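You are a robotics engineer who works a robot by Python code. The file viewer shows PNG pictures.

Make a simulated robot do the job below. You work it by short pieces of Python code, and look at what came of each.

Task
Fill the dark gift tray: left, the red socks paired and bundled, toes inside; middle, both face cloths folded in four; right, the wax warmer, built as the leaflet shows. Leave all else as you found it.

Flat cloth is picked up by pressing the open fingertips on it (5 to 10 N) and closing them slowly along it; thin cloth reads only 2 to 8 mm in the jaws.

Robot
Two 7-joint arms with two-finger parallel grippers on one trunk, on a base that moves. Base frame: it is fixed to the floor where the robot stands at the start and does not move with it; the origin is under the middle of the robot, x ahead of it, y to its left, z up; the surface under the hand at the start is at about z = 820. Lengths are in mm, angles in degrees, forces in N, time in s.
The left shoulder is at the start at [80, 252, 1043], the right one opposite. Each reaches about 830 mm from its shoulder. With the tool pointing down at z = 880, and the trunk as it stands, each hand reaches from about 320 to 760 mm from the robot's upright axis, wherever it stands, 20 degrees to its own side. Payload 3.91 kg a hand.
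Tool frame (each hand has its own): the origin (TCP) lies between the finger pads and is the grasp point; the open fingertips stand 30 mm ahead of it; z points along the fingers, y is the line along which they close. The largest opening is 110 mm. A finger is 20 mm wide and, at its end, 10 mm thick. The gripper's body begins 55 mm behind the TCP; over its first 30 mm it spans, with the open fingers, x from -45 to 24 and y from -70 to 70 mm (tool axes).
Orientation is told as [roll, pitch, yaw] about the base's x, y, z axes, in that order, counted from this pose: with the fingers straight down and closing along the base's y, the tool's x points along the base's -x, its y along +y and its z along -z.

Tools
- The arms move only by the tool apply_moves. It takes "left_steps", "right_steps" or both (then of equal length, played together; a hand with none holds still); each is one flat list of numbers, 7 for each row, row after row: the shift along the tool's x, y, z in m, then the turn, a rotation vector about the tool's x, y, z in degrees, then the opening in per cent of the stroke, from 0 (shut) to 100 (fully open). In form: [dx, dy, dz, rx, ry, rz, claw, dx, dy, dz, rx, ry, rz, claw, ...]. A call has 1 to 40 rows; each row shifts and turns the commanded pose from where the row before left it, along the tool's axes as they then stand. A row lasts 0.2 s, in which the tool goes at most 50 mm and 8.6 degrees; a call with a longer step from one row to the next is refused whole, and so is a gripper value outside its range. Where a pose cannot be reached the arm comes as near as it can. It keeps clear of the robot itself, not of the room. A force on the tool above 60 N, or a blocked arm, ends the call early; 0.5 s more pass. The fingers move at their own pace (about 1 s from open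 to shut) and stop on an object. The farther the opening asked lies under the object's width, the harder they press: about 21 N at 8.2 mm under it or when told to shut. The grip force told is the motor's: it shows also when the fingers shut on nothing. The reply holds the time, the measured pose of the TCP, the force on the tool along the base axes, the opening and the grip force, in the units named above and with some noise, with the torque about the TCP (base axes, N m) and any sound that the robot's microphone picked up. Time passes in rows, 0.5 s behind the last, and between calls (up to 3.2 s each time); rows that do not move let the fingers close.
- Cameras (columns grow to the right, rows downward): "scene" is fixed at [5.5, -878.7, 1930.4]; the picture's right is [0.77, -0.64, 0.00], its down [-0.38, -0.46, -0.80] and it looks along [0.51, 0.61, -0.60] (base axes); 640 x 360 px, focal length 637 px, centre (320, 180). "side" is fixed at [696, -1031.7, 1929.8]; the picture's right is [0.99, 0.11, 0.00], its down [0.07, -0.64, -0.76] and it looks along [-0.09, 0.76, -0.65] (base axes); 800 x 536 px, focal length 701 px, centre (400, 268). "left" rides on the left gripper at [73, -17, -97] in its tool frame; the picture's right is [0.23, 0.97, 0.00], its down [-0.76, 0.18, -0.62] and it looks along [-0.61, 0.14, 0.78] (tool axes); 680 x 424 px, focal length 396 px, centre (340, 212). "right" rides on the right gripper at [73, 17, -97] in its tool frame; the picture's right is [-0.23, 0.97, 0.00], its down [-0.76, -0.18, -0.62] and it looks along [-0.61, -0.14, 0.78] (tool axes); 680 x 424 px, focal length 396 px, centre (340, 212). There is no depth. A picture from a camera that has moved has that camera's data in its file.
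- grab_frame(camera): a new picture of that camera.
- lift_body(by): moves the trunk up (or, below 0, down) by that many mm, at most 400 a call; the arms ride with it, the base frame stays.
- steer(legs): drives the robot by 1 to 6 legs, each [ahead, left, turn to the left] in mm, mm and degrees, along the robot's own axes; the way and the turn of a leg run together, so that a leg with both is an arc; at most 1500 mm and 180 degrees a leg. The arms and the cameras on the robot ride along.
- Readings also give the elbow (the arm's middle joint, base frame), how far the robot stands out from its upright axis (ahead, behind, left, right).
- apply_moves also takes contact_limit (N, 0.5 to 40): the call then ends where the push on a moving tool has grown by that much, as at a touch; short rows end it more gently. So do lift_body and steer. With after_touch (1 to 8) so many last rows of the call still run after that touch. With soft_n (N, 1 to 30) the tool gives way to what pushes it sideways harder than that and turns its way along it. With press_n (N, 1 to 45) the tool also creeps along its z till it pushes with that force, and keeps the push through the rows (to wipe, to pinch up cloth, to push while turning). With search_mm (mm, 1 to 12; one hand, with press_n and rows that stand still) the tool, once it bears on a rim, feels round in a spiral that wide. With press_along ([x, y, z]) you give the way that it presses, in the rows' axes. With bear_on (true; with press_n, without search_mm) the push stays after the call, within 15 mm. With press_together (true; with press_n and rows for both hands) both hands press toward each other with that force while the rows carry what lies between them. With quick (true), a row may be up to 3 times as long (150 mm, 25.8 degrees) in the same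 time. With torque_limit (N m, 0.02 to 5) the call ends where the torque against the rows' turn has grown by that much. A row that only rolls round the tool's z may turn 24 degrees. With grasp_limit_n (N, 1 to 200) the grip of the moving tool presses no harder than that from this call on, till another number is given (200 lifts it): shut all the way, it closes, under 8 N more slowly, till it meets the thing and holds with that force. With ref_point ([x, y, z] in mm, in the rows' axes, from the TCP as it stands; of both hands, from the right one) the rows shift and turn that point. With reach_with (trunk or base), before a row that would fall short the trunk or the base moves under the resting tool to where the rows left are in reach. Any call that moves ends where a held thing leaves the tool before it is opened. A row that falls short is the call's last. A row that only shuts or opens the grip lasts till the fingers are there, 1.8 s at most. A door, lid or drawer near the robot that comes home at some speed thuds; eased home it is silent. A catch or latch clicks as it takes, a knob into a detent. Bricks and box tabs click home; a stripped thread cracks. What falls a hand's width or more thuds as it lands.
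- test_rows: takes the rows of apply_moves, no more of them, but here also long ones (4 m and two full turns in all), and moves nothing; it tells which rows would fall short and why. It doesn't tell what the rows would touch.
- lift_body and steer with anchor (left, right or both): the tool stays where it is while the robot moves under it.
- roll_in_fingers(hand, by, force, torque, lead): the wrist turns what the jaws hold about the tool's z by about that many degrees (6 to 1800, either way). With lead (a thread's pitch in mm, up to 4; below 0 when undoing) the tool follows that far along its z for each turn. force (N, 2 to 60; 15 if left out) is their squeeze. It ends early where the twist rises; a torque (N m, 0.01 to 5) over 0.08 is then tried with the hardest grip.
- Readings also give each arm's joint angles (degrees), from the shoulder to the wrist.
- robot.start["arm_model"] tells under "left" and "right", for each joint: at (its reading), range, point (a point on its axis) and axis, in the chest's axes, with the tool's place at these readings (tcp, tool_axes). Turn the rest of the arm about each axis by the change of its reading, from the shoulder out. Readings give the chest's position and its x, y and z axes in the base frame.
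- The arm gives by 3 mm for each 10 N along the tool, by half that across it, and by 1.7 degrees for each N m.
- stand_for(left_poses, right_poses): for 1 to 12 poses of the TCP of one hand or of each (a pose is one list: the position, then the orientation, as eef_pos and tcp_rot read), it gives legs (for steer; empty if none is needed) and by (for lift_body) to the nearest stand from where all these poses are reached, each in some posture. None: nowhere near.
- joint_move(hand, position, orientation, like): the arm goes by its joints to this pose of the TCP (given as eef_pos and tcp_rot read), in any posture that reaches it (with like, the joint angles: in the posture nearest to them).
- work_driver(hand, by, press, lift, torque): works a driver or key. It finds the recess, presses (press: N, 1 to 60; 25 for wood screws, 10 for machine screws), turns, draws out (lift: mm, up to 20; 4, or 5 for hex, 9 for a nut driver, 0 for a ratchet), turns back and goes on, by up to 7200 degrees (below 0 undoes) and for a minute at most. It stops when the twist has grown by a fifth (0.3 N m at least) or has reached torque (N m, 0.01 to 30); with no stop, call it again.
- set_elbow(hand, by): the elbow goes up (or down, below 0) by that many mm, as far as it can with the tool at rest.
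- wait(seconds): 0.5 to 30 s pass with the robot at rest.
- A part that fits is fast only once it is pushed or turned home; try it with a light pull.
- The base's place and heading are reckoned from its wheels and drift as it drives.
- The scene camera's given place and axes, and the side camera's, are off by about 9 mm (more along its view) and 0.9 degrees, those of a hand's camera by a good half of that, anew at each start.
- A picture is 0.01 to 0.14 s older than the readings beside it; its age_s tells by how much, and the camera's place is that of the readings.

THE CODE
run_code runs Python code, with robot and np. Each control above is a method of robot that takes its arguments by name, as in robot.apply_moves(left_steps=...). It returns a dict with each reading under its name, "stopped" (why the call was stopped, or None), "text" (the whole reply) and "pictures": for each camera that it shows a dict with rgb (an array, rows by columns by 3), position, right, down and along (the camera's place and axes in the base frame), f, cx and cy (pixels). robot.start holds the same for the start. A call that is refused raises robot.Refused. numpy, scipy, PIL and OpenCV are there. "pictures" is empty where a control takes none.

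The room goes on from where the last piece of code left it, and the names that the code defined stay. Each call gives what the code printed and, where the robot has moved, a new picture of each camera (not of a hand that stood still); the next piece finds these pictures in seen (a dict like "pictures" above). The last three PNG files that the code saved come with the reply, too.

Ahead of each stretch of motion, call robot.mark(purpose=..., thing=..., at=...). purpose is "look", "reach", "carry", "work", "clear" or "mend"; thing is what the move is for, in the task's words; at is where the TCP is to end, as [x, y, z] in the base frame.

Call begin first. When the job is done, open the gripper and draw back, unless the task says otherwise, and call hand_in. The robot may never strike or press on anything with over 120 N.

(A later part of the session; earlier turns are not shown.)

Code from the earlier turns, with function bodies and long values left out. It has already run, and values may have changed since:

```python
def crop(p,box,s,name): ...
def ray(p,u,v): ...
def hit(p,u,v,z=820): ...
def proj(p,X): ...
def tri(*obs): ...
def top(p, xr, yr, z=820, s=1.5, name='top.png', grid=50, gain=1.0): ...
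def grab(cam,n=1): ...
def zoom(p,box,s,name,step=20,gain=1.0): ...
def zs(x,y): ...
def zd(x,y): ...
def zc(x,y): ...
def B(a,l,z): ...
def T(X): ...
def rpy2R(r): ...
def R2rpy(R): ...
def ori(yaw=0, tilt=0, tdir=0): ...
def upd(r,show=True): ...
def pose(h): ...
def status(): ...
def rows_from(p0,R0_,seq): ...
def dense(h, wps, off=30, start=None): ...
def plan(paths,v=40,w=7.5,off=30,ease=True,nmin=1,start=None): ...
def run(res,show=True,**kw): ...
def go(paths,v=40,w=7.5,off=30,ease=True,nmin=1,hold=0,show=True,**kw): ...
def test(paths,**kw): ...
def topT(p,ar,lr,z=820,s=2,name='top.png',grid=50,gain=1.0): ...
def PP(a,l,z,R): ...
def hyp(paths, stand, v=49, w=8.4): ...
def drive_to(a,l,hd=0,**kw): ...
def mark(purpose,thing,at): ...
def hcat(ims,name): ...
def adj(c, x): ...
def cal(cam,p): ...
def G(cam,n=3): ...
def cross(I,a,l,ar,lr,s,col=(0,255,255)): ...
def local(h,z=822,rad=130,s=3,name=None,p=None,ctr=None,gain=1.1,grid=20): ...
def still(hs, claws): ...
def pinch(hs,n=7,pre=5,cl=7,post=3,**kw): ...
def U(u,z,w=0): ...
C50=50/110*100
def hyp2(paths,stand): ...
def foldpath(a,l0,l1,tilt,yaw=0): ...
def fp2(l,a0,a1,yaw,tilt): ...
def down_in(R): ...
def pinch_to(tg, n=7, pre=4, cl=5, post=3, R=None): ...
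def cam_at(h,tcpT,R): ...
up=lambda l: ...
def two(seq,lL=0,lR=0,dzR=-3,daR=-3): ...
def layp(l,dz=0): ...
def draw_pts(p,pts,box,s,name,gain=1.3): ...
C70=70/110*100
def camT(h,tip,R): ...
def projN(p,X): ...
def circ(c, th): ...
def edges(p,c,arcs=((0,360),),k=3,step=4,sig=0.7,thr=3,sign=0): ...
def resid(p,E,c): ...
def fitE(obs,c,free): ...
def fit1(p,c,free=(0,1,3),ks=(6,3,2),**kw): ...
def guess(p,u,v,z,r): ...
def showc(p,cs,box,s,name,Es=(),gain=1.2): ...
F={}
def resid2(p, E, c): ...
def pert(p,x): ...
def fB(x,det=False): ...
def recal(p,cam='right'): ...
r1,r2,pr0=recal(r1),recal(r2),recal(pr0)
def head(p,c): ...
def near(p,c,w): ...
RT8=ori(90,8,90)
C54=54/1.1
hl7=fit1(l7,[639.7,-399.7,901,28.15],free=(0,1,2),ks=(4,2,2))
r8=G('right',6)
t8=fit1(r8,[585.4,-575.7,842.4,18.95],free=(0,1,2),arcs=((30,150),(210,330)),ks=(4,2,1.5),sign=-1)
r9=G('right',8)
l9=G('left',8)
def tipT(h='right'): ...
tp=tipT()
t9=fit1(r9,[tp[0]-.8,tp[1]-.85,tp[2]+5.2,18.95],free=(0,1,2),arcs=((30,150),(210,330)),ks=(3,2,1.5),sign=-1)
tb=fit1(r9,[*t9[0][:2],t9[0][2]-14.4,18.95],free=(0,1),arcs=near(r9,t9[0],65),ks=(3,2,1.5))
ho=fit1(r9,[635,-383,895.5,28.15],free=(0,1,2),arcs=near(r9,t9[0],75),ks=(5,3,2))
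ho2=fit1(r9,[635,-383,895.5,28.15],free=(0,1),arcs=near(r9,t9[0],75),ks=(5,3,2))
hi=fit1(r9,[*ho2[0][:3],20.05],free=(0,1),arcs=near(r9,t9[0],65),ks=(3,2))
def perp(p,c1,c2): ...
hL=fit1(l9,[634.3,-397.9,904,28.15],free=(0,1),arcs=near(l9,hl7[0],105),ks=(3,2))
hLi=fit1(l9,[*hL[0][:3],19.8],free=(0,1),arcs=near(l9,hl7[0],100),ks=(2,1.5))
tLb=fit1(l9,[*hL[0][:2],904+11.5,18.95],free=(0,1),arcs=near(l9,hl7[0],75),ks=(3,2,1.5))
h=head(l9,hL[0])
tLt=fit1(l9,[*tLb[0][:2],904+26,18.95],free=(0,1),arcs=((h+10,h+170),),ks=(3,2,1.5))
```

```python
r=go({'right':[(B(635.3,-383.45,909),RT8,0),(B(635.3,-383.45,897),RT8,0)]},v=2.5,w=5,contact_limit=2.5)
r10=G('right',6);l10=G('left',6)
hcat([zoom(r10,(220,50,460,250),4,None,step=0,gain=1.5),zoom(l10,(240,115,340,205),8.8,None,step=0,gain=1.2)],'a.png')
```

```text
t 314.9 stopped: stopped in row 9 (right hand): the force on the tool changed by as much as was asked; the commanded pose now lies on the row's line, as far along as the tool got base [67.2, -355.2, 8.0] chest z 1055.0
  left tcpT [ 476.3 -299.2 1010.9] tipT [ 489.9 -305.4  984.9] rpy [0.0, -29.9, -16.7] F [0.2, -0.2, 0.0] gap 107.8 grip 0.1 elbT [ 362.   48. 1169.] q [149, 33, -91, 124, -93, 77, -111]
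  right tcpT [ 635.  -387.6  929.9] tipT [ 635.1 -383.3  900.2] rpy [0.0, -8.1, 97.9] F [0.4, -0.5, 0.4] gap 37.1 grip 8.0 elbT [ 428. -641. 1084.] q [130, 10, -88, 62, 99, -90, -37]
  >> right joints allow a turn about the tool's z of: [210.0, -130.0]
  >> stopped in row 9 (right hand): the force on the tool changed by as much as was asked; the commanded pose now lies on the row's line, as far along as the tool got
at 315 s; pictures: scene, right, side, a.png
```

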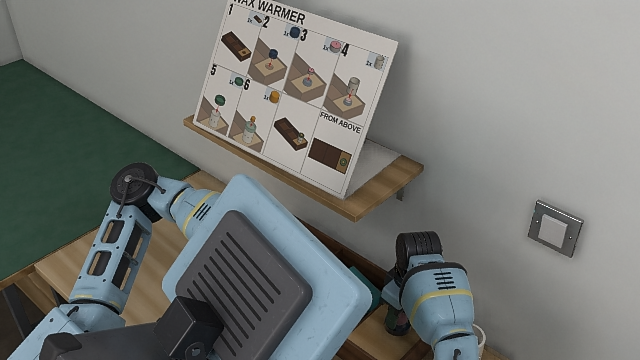

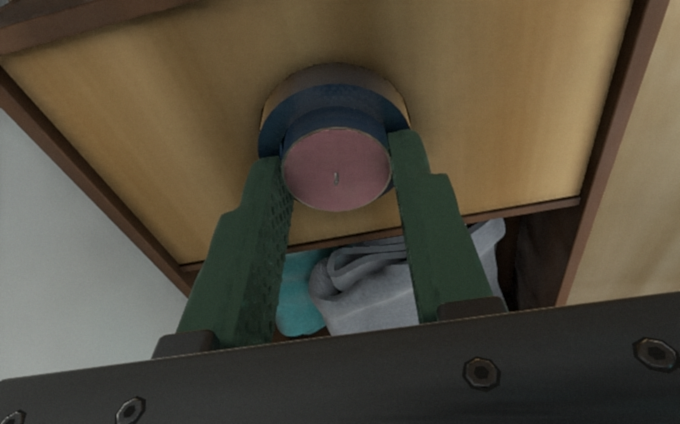

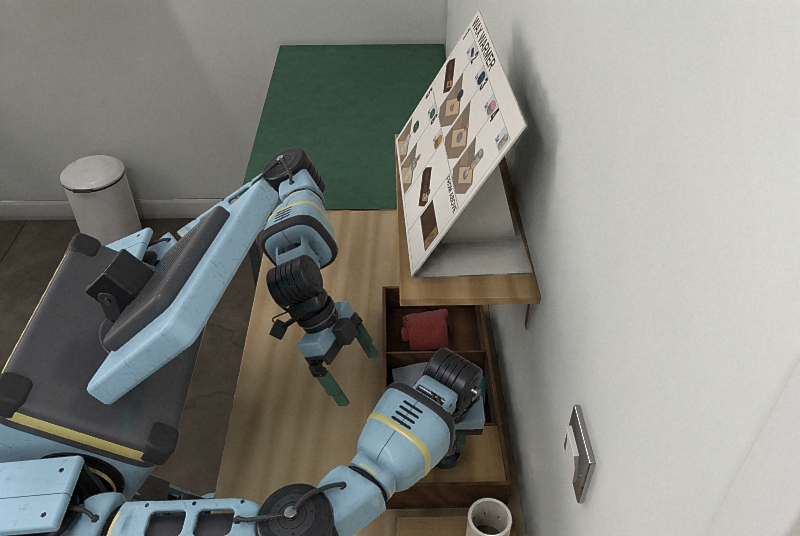

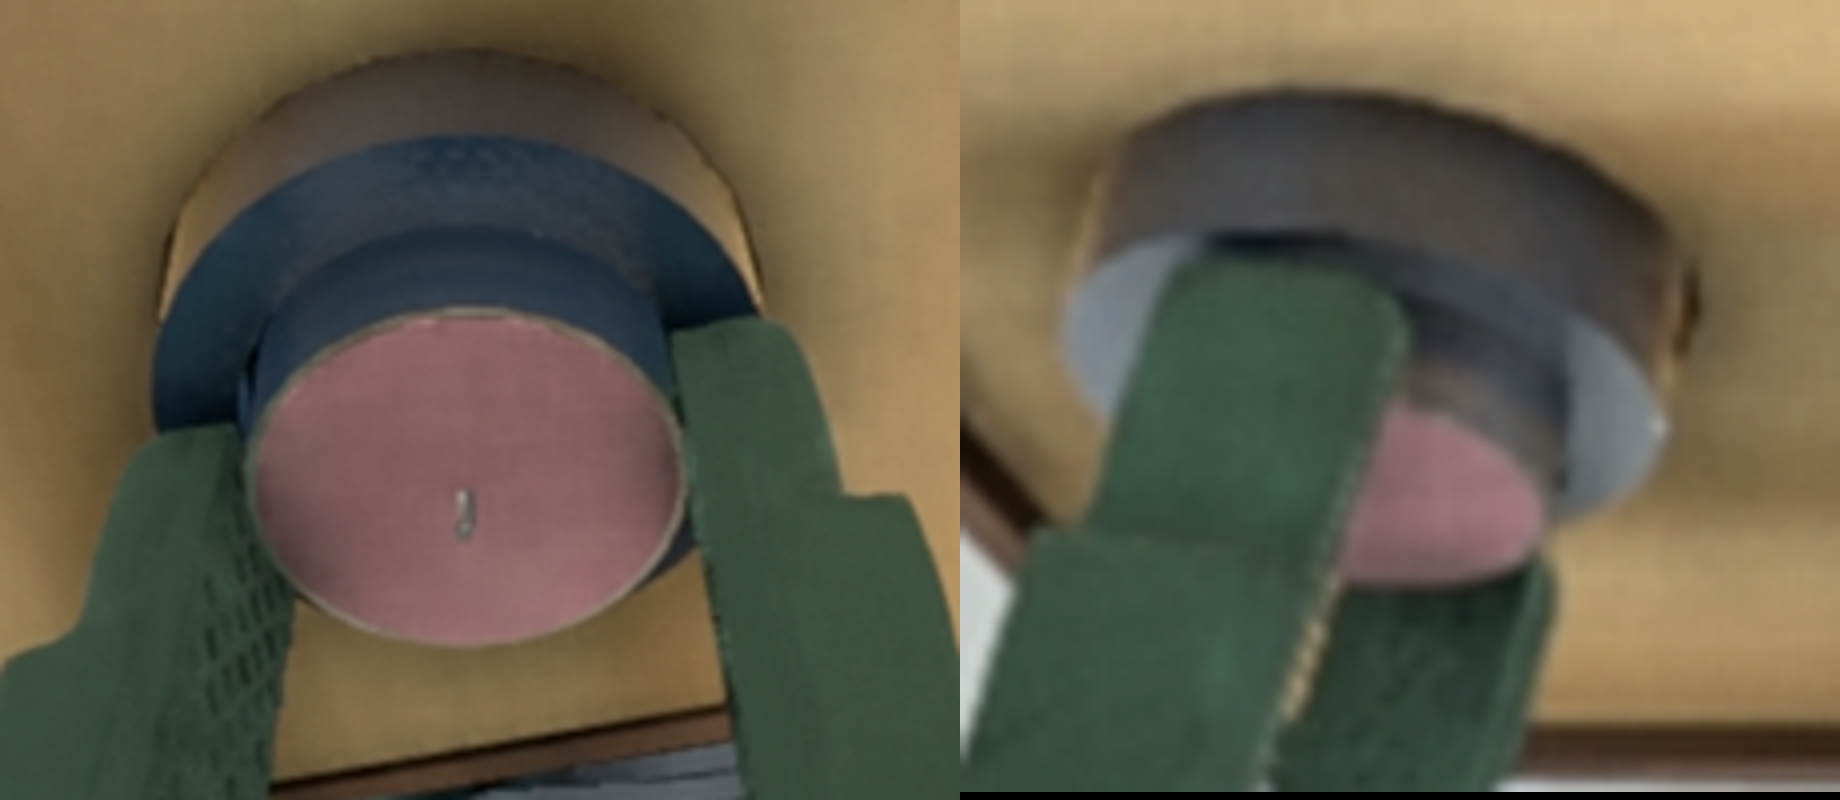

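```python
RS=ori(35,20,35);C84=84/1.1
P={'right':[(B(635,-385,925),RT8,C54),(B(655,-440,945),ori(65,14,65),C70),(B(690,-518,932),RS,C84)]}
mark('clear','wax warmer: tea light',B(635,-389,955))
go({'right':[(B(635.1,-383.3,900.8),RT8,C50)]},v=3,w=5,hold=1,show=False)
t=robot.test_rows(**plan(P,v=30,w=6));print(t['text'])
mark('reach','wax warmer: white shade',B(692,-518,902))
go(P,v=30,w=6)
r11=G('right',8);l11=G('left',8)
hcat([zoom(r11,(60,0,680,340),1.9,None,step=20,gain=1.2),zoom(l11,(240,115,340,205),7,None,step=0,gain=1.2)],'a.png')
```

```text
every row is in reach
t 318.5 stopped: None base [67.2, -355.2, 8.0] chest z 1054.0
  left tcpT [ 476.3 -299.1 1010.9] tipT [ 489.9 -305.3  984.9] rpy [0.0, -29.9, -16.7] F [0.5, -0.4, -0.2] gap 107.8 grip 0.0 elbT [ 362.   48. 1169.] q [149, 33, -91, 124, -93, 77, -111]
  right tcpT [ 682.3 -524.1  960.4] tipT [ 690.7 -518.2  932.2] rpy [0.1, -19.9, 42.8] F [0.5, -0.1, 0.2] gap 83.8 grip 0.0 elbT [ 395. -757. 1090.] q [132, 30, -87, 75, 92, -79, 11]
  >> right joints allow a turn about the tool's z of: [160.0, -180.0]
at 318 s; pictures: scene, right, side, a.png
```

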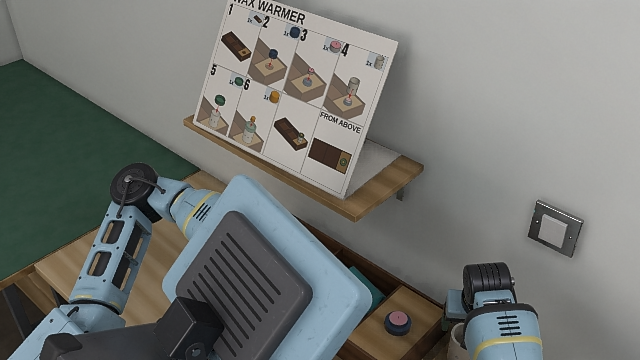

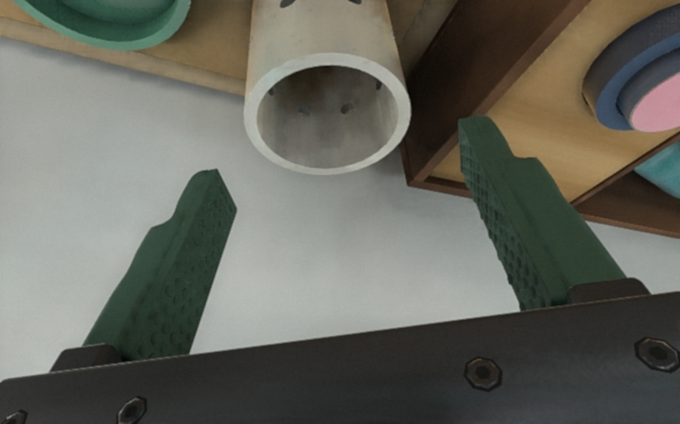

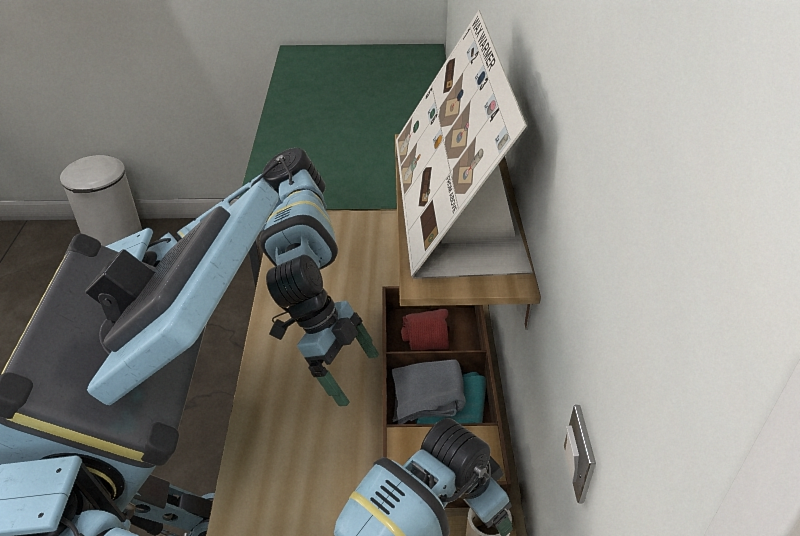

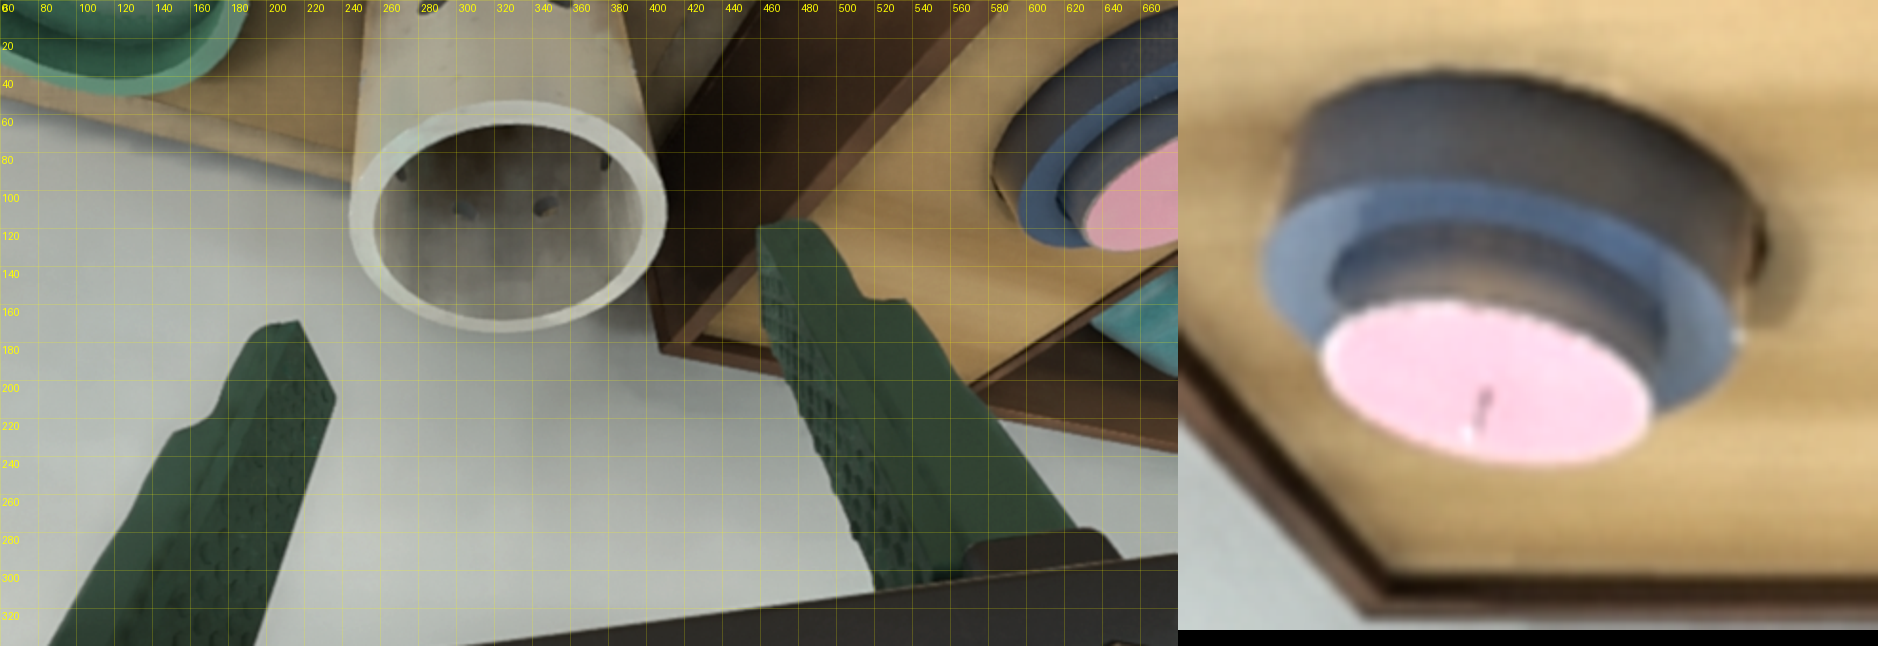

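```python
si=fit1(r11,guess(r11,327,116,902,29.2),free=(0,1,3),ks=(4,2,1.5));so=fit1(r11,[*si[0][:3],si[0][3]+5.2],free=(0,1,3),ks=(3,2,1.5))
print(si[0].round(2),si[2],so[0].round(2),so[2])
ci=fitE([(r1,F['sh_i'][1]),(r11,si[1])],si[0],[0,1,2,3]);co=fitE([(r1,F['sh_o'][1]),(r11,so[1])],so[0],[0,1,2,3]);print('two-view',ci,co)
for z in(900,902,904):
    print(z,fitE([(r1,F['sh_i'][1])],[*si[0][:2],z,29],[0,1,3])[0].round(2),fitE([(r11,si[1])],[*si[0][:2],z,29],[0,1,3])[0].round(2))
c1=fitE([(r1,F['sh_o'][1])],[*si[0][:2],902,34],[0,1,3])[0];b=fit1(r1,[*c1[:2],828,c1[3]],free=[2],arcs=((170,300),),ks=(6,3,2));print('base',b[0].round(2),b[2])
print('tray corner',T(hit(r11,408,186,888)).round(1),'wall foot',T(hit(r11,200,88,819)).round(1))
showc(r11,[si[0],so[0]],(230,0,430,190),5,'a.png')
```

```text
[ 696.84 -517.01  902.     31.42] 0.4077248653292769 [ 699.26 -516.03  902.     34.27] 0.06459124465436686
two-view (array([ 688.71358249, -521.05223512,  910.91458099,   28.67457418]), 1.1259807012560346) (array([ 696.29734728, -517.35540628,  905.17170173,   33.34205228]), 0.2631263650565381)
900 [ 700.11 -513.28  900.     29.55] [ 698.63 -516.19  900.     31.95]
902 [ 698.26 -514.89  902.     29.12] [ 696.84 -517.01  902.     31.42]
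904 [ 696.41 -516.49  904.     28.69] [ 695.05 -517.83  904.     30.89]
base [ 698.17 -514.76  827.83   34.29] 0.19269312032619568
tray corner [ 744.  -447.7  888. ] wall foot [ 772.3 -567.8  819. ]
at 318 s; pictures: a.png
```

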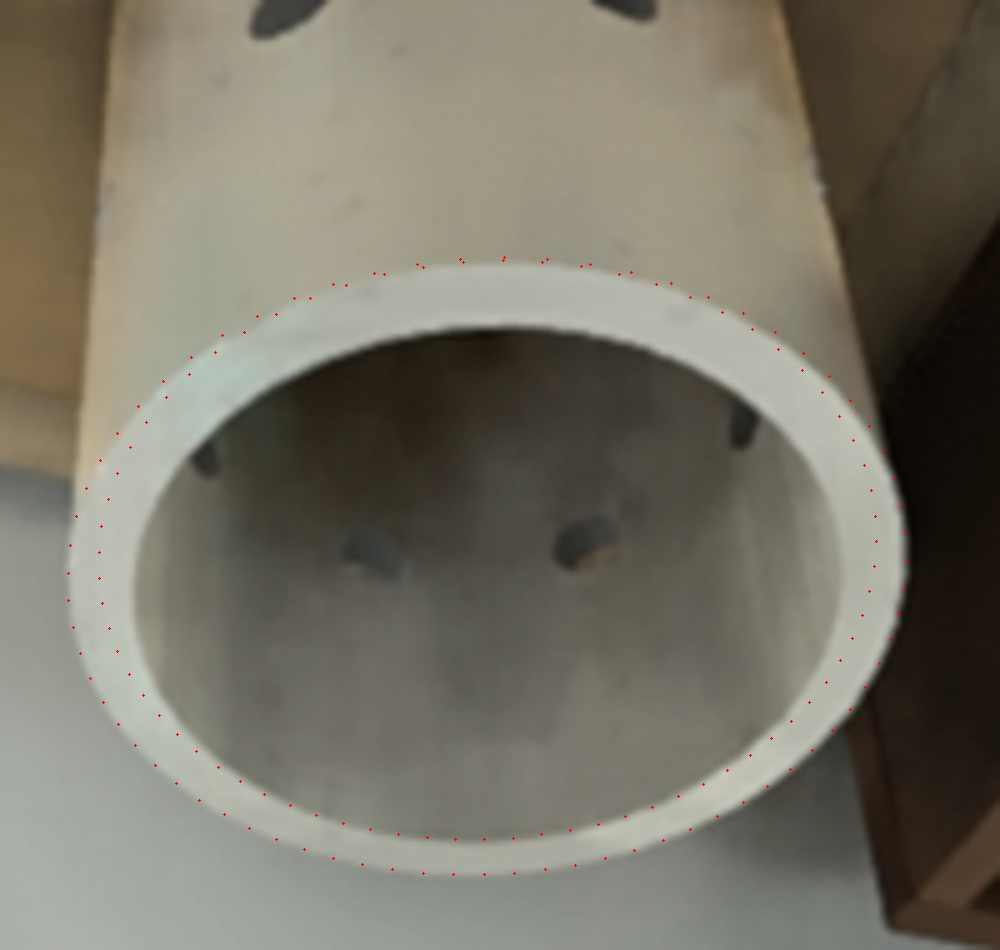

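```python
go({'right':[(B(698,-515.5,903),RS,C84),(B(703.1,-513.3,876),RS,C84)]},v=18,w=5,show=False)
run(still(['right'],{'right':[0]}),grasp_limit_n=18)
r12=G('right',6)
so12=fit1(r12,[699.3,-516,902,34.27],free=(0,1,2),arcs=((35-55,35+55),(215-55,215+55)),ks=(5,2,1.5));print(so12[0].round(2),so12[2])
si12=fit1(r12,[*so12[0][:3],29.1],free=(0,1,3),ks=(2,1.5));print(si12[0].round(2),si12[2], 'rel',(so12[0][:3]-tipT()).round(2))
showc(r12,[so12[0],si12[0]],(160,0,520,330),3,'a.png')
```

```text
t 320.9 stopped: None base [67.2, -355.2, 8.0] chest z 1058.2
  left tcpT [ 476.4 -299.2 1011. ] tipT [ 490.  -305.5  985. ] rpy [0.0, -29.9, -16.7] F [0.5, -0.3, -0.8] gap 107.8 grip 0.1 elbT [ 362.   48. 1171.] q [148, 33, -92, 124, -94, 77, -111]
  right tcpT [ 694.2 -519.1  903.9] tipT [ 702.6 -513.2  875.7] rpy [0.1, -19.9, 42.9] F [0.6, -0.3, 0.6] gap 67.5 grip 16.7 elbT [ 402. -750. 1066.] q [127, 29, -90, 74, 89, -73, 10]
  >> right joints allow a turn about the tool's z of: [160.0, -180.0]
[ 699.5  -514.75  900.83   34.27] 0.18718348109196514
[ 699.52 -514.73  900.83   29.26] 0.15549459524806578 rel [-3.06 -1.56 25.14]
at 321 s; pictures: scene, right, side, a.png
```

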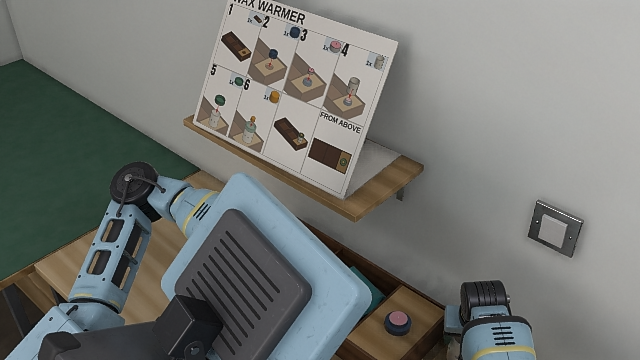

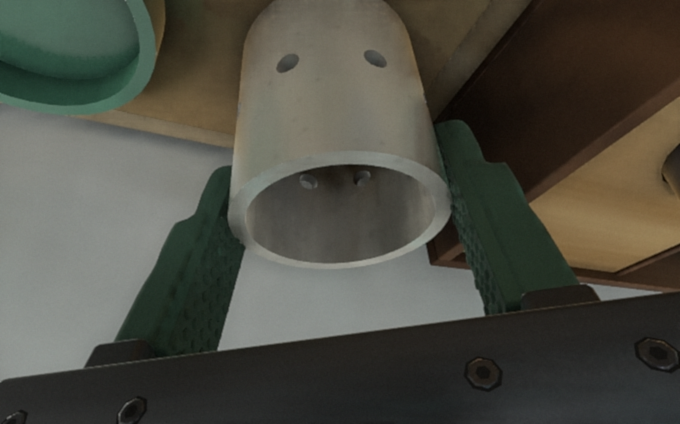

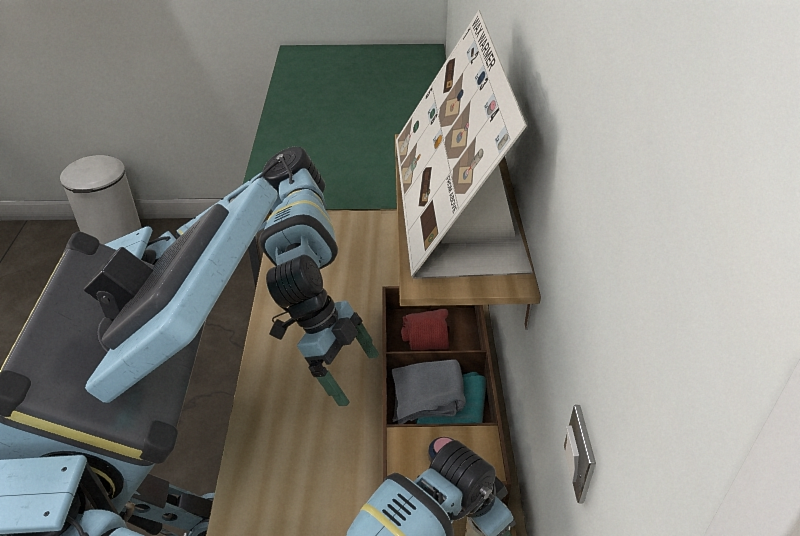

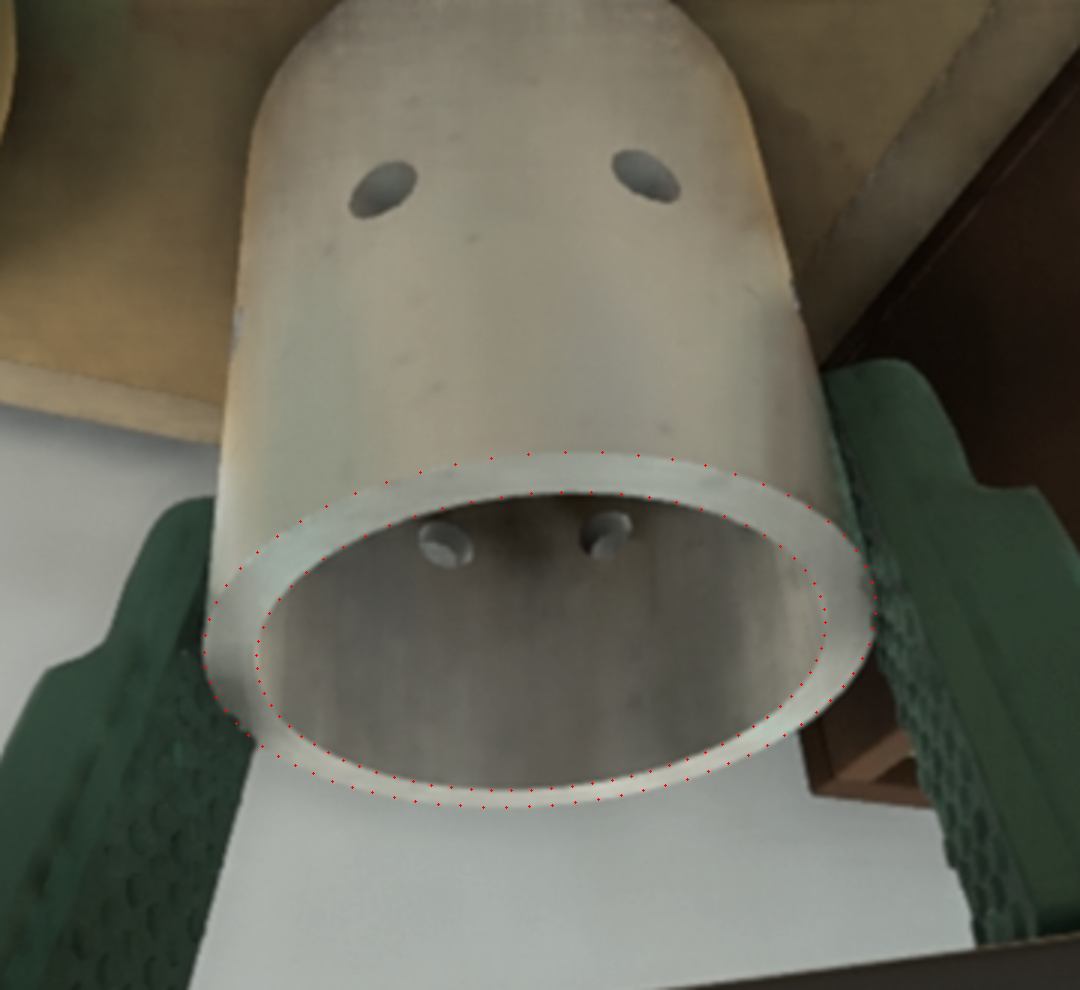

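```python
RS9=ori(90,20,90)
P={'right':[(B(701.5,-513.5,912),RS,0),(B(680,-497,962),ori(48,20,48),0),(B(648,-430,975),ori(76,20,76),0),(B(635.6,-382.5,971),RS9,0),(B(635.4,-380.6,951),RS9,0)]}
t=robot.test_rows(**plan(P,v=26,w=6));print(t['text'])
mark('carry','wax warmer: white shade',B(635.4,-391,959))
go(P,v=26,w=6)
r13=G('right',8);l13=G('left',10);c13=G('scene',10)
hcat([zoom(r13,(160,0,520,300),2.8,None,step=0,gain=1.3),zoom(l13,(220,110,350,290),4.7,None,step=0,gain=1.1)],'a.png')
zoom(c13,(370,270,440,350),10,'b.png',step=0,gain=1.5)
```

```text
every row is in reach
t 324.0 stopped: None base [67.2, -355.1, 8.0] chest z 1055.8
  left tcpT [ 476.4 -299.2 1010.9] tipT [ 490.  -305.5  984.9] rpy [0.0, -29.9, -16.7] F [0.0, -0.1, -0.4] gap 107.8 grip 0.1 elbT [ 362.   48. 1170.] q [148, 33, -91, 124, -93, 77, -111]
  right tcpT [ 635.5 -390.5  979.2] tipT [ 635.6 -380.4  951. ] rpy [-0.1, -19.8, 98.1] F [0.9, -0.5, -1.7] gap 67.5 grip 16.2 elbT [ 423. -669. 1090.] q [130, 15, -81, 65, 104, -87, -38]
  >> right joints allow a turn about the tool's z of: [230.0, -130.0]
at 324 s; pictures: scene, right, side, a.png, b.png
```

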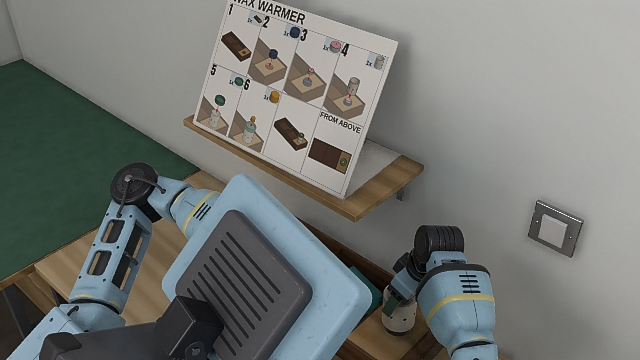

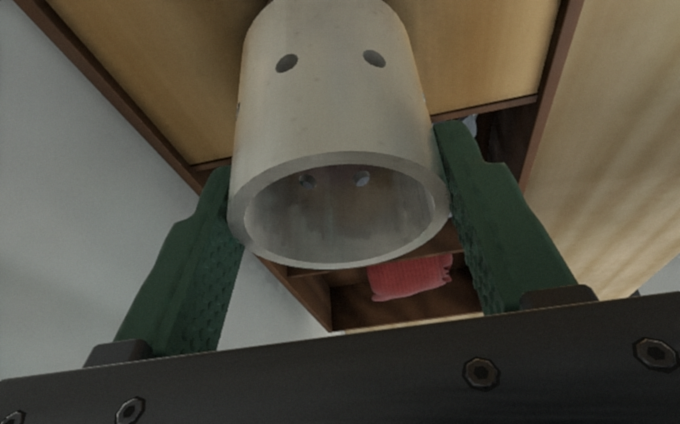

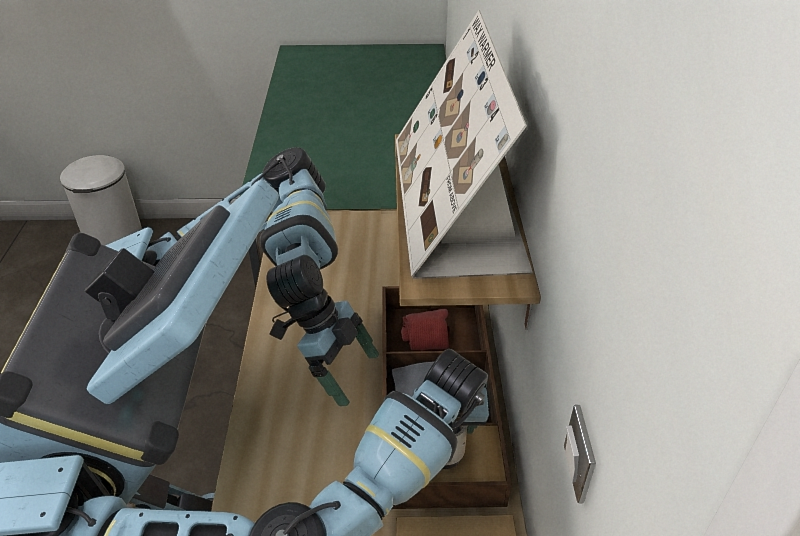

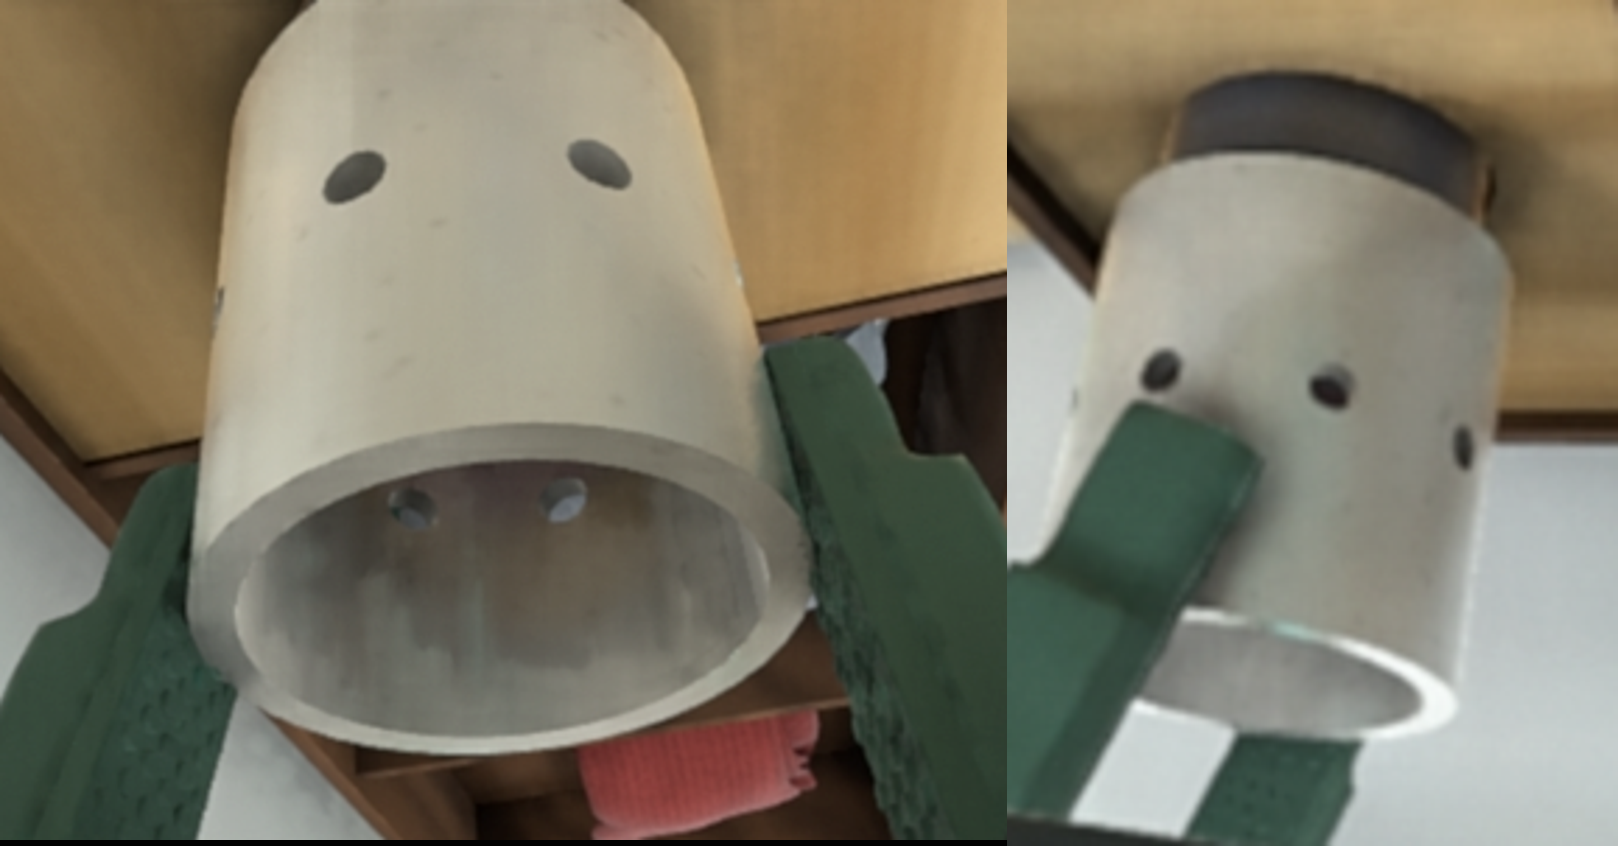

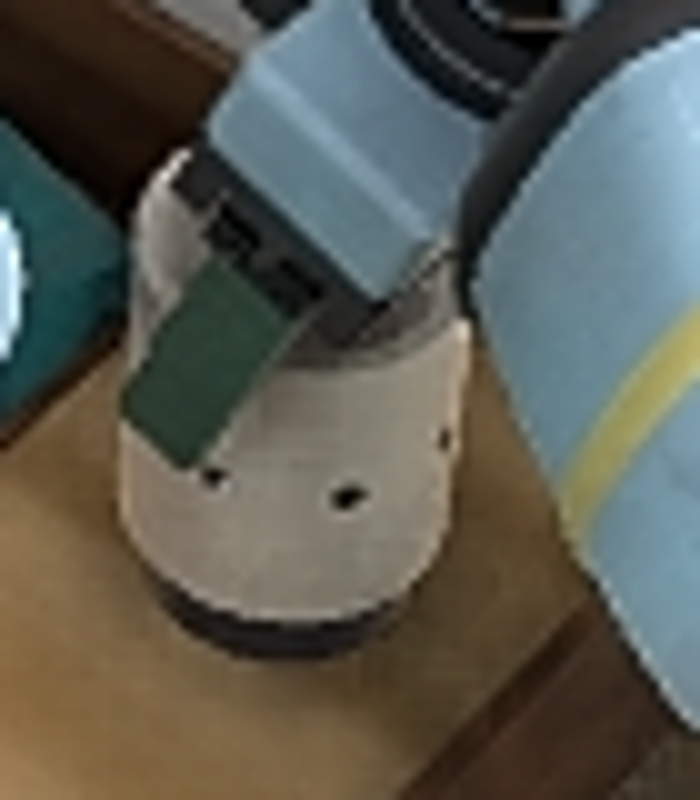

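```python
tp=tipT();gapz=tp[2]-49-896.0;print('gap above holder top',gapz)
# holder's foot (hole rim) in this picture and in the earlier one, to carry the holder's centre over
f7=fit1(l11,[636.5,-398.1,889.3,28.7],free=(0,1),arcs=near(l11,hL[0],70),ks=(3,2));f13=fit1(l13,[636.5,-398.1,889.3,28.7],free=(0,1),arcs=near(l13,hL[0],70),ks=(3,2))
h11=fit1(l11,[634.4,-398,904,28.15],free=(0,1),arcs=near(l11,hL[0],110),ks=(3,2))
hc=h11[0].copy();hc[:2]+=f13[0][:2]-f7[0][:2];print('holder',h11[0].round(2),f7[0].round(2),f13[0].round(2),hc.round(2))
sb=fit1(l13,[*hc[:2],904+gapz,34.27],free=(0,1),arcs=near(l13,hc,85),ks=(4,2,1.5));print('shade bottom',sb[0].round(2),sb[2],perp(l13,sb[0],hc))
sb3=fit1(l13,sb[0],free=(0,1,3),arcs=near(l13,hc,88),ks=(1.5,1.5));print('  free r',sb3[0].round(2),sb3[2],perp(l13,sb3[0],hc))
h=head(l13,hc);st=fit1(l13,[*sb[0][:2],sb[0][2]+74.2,34.27],free=(0,1),arcs=((h-10,h+165),),ks=(3,2,1.5));print('shade top',st[0].round(2),st[2],perp(l13,st[0],hc))
# scene camera
sh=fit1(c13,guess(c13,398,324.5,884,28.7),free=(0,1),arcs=near(c13,hc,45),ks=(2,1.5),step=3,sig=.5);print('scene hole',sh[0].round(2),sh[2])
ss=fit1(c13,[*sh[0][:2],884+14+gapz,34.27],free=(0,1),arcs=near(c13,hc,88),ks=(2,1.5),step=3,sig=.5);print('scene shade',ss[0].round(2),ss[2],perp(c13,ss[0],sh[0]),head(c13,hc))
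hcat([showc(l13,[hc,sb[0],st[0]],(220,110,350,290),5.5,None,gain=1.1),showc(c13,[sh[0],ss[0]],(375,290,425,345),18,None,gain=1.5)],'a.png')
```

```text
gap above holder top 5.973619922663033
holder [ 634.16 -397.44  904.     28.15] [ 635.53 -397.41  889.3    28.7 ] [ 635.53 -397.85  889.3    28.7 ] [ 634.16 -397.88  904.     28.15]
shade bottom [ 633.48 -396.63  909.97   34.27] 0.18121623393698494 (0.83, -1.15)
  free r [ 632.89 -396.33  909.97   33.78] 0.1068649523214397 (0.85, -1.81)
shade top [ 633.35 -396.5   984.17   34.27] 0.48210409795339354 (0.89, -1.33)
scene hole [ 644.22 -396.8   884.     28.7 ] 0.03376713391443258
scene shade [ 643.74 -397.    903.97   34.27] 0.09704130601180726 (0.09, -0.51) 32.205588789676455
at 324 s; pictures: a.png
```

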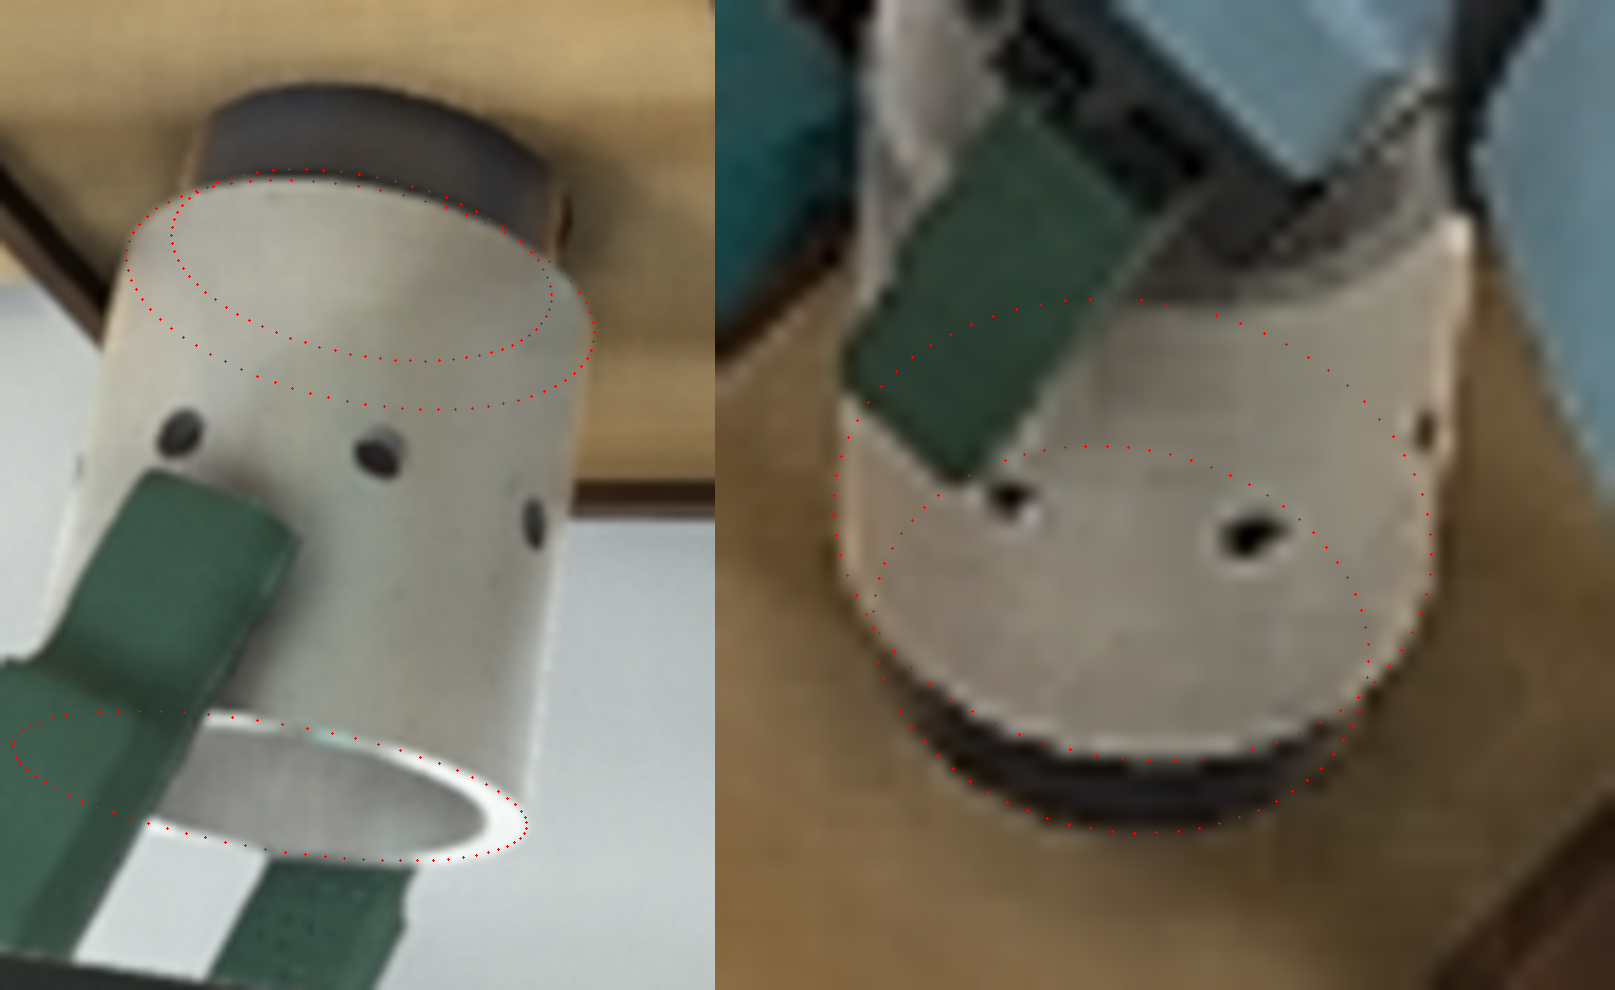

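```python
r=go({'right':[(B(635.15,-381.1,948.5),RS9,0),(B(635.15,-381.1,928),RS9,0)]},v=3,w=5,contact_limit=3)
l14=G('left',8);c14=G('scene',8)
hcat([zoom(l14,(220,100,350,280),5.5,None,step=0,gain=1.1),zoom(c14,(370,285,430,350),15,None,step=0,gain=1.5)],'a.png')
```

```text
t 326.6 stopped: stopped in row 10 (right hand): the force on the tool changed by as much as was asked; the commanded pose now lies on the row's line, as far along as the tool got base [67.2, -355.2, 8.0] chest z 1055.8
  left tcpT [ 476.3 -299.2 1010.9] tipT [ 489.9 -305.4  984.9] rpy [0.0, -29.9, -16.7] F [-0.1, -0.5, -0.4] gap 107.8 grip 0.0 elbT [ 362.   48. 1170.] q [148, 33, -91, 124, -93, 77, -111]
  right tcpT [ 635.2 -391.4  959.7] tipT [ 635.1 -381.1  931.5] rpy [0.2, -20.2, 98.0] F [0.3, -0.3, 0.6] gap 67.5 grip 16.4 elbT [ 424. -674. 1078.] q [128, 15, -81, 66, 103, -86, -38]
  >> right joints allow a turn about the tool's z of: [230.0, -130.0]
  >> stopped in row 10 (right hand): the force on the tool changed by as much as was asked; the commanded pose now lies on the row's line, as far along as the tool got
at 327 s; pictures: scene, right, side, a.png
```

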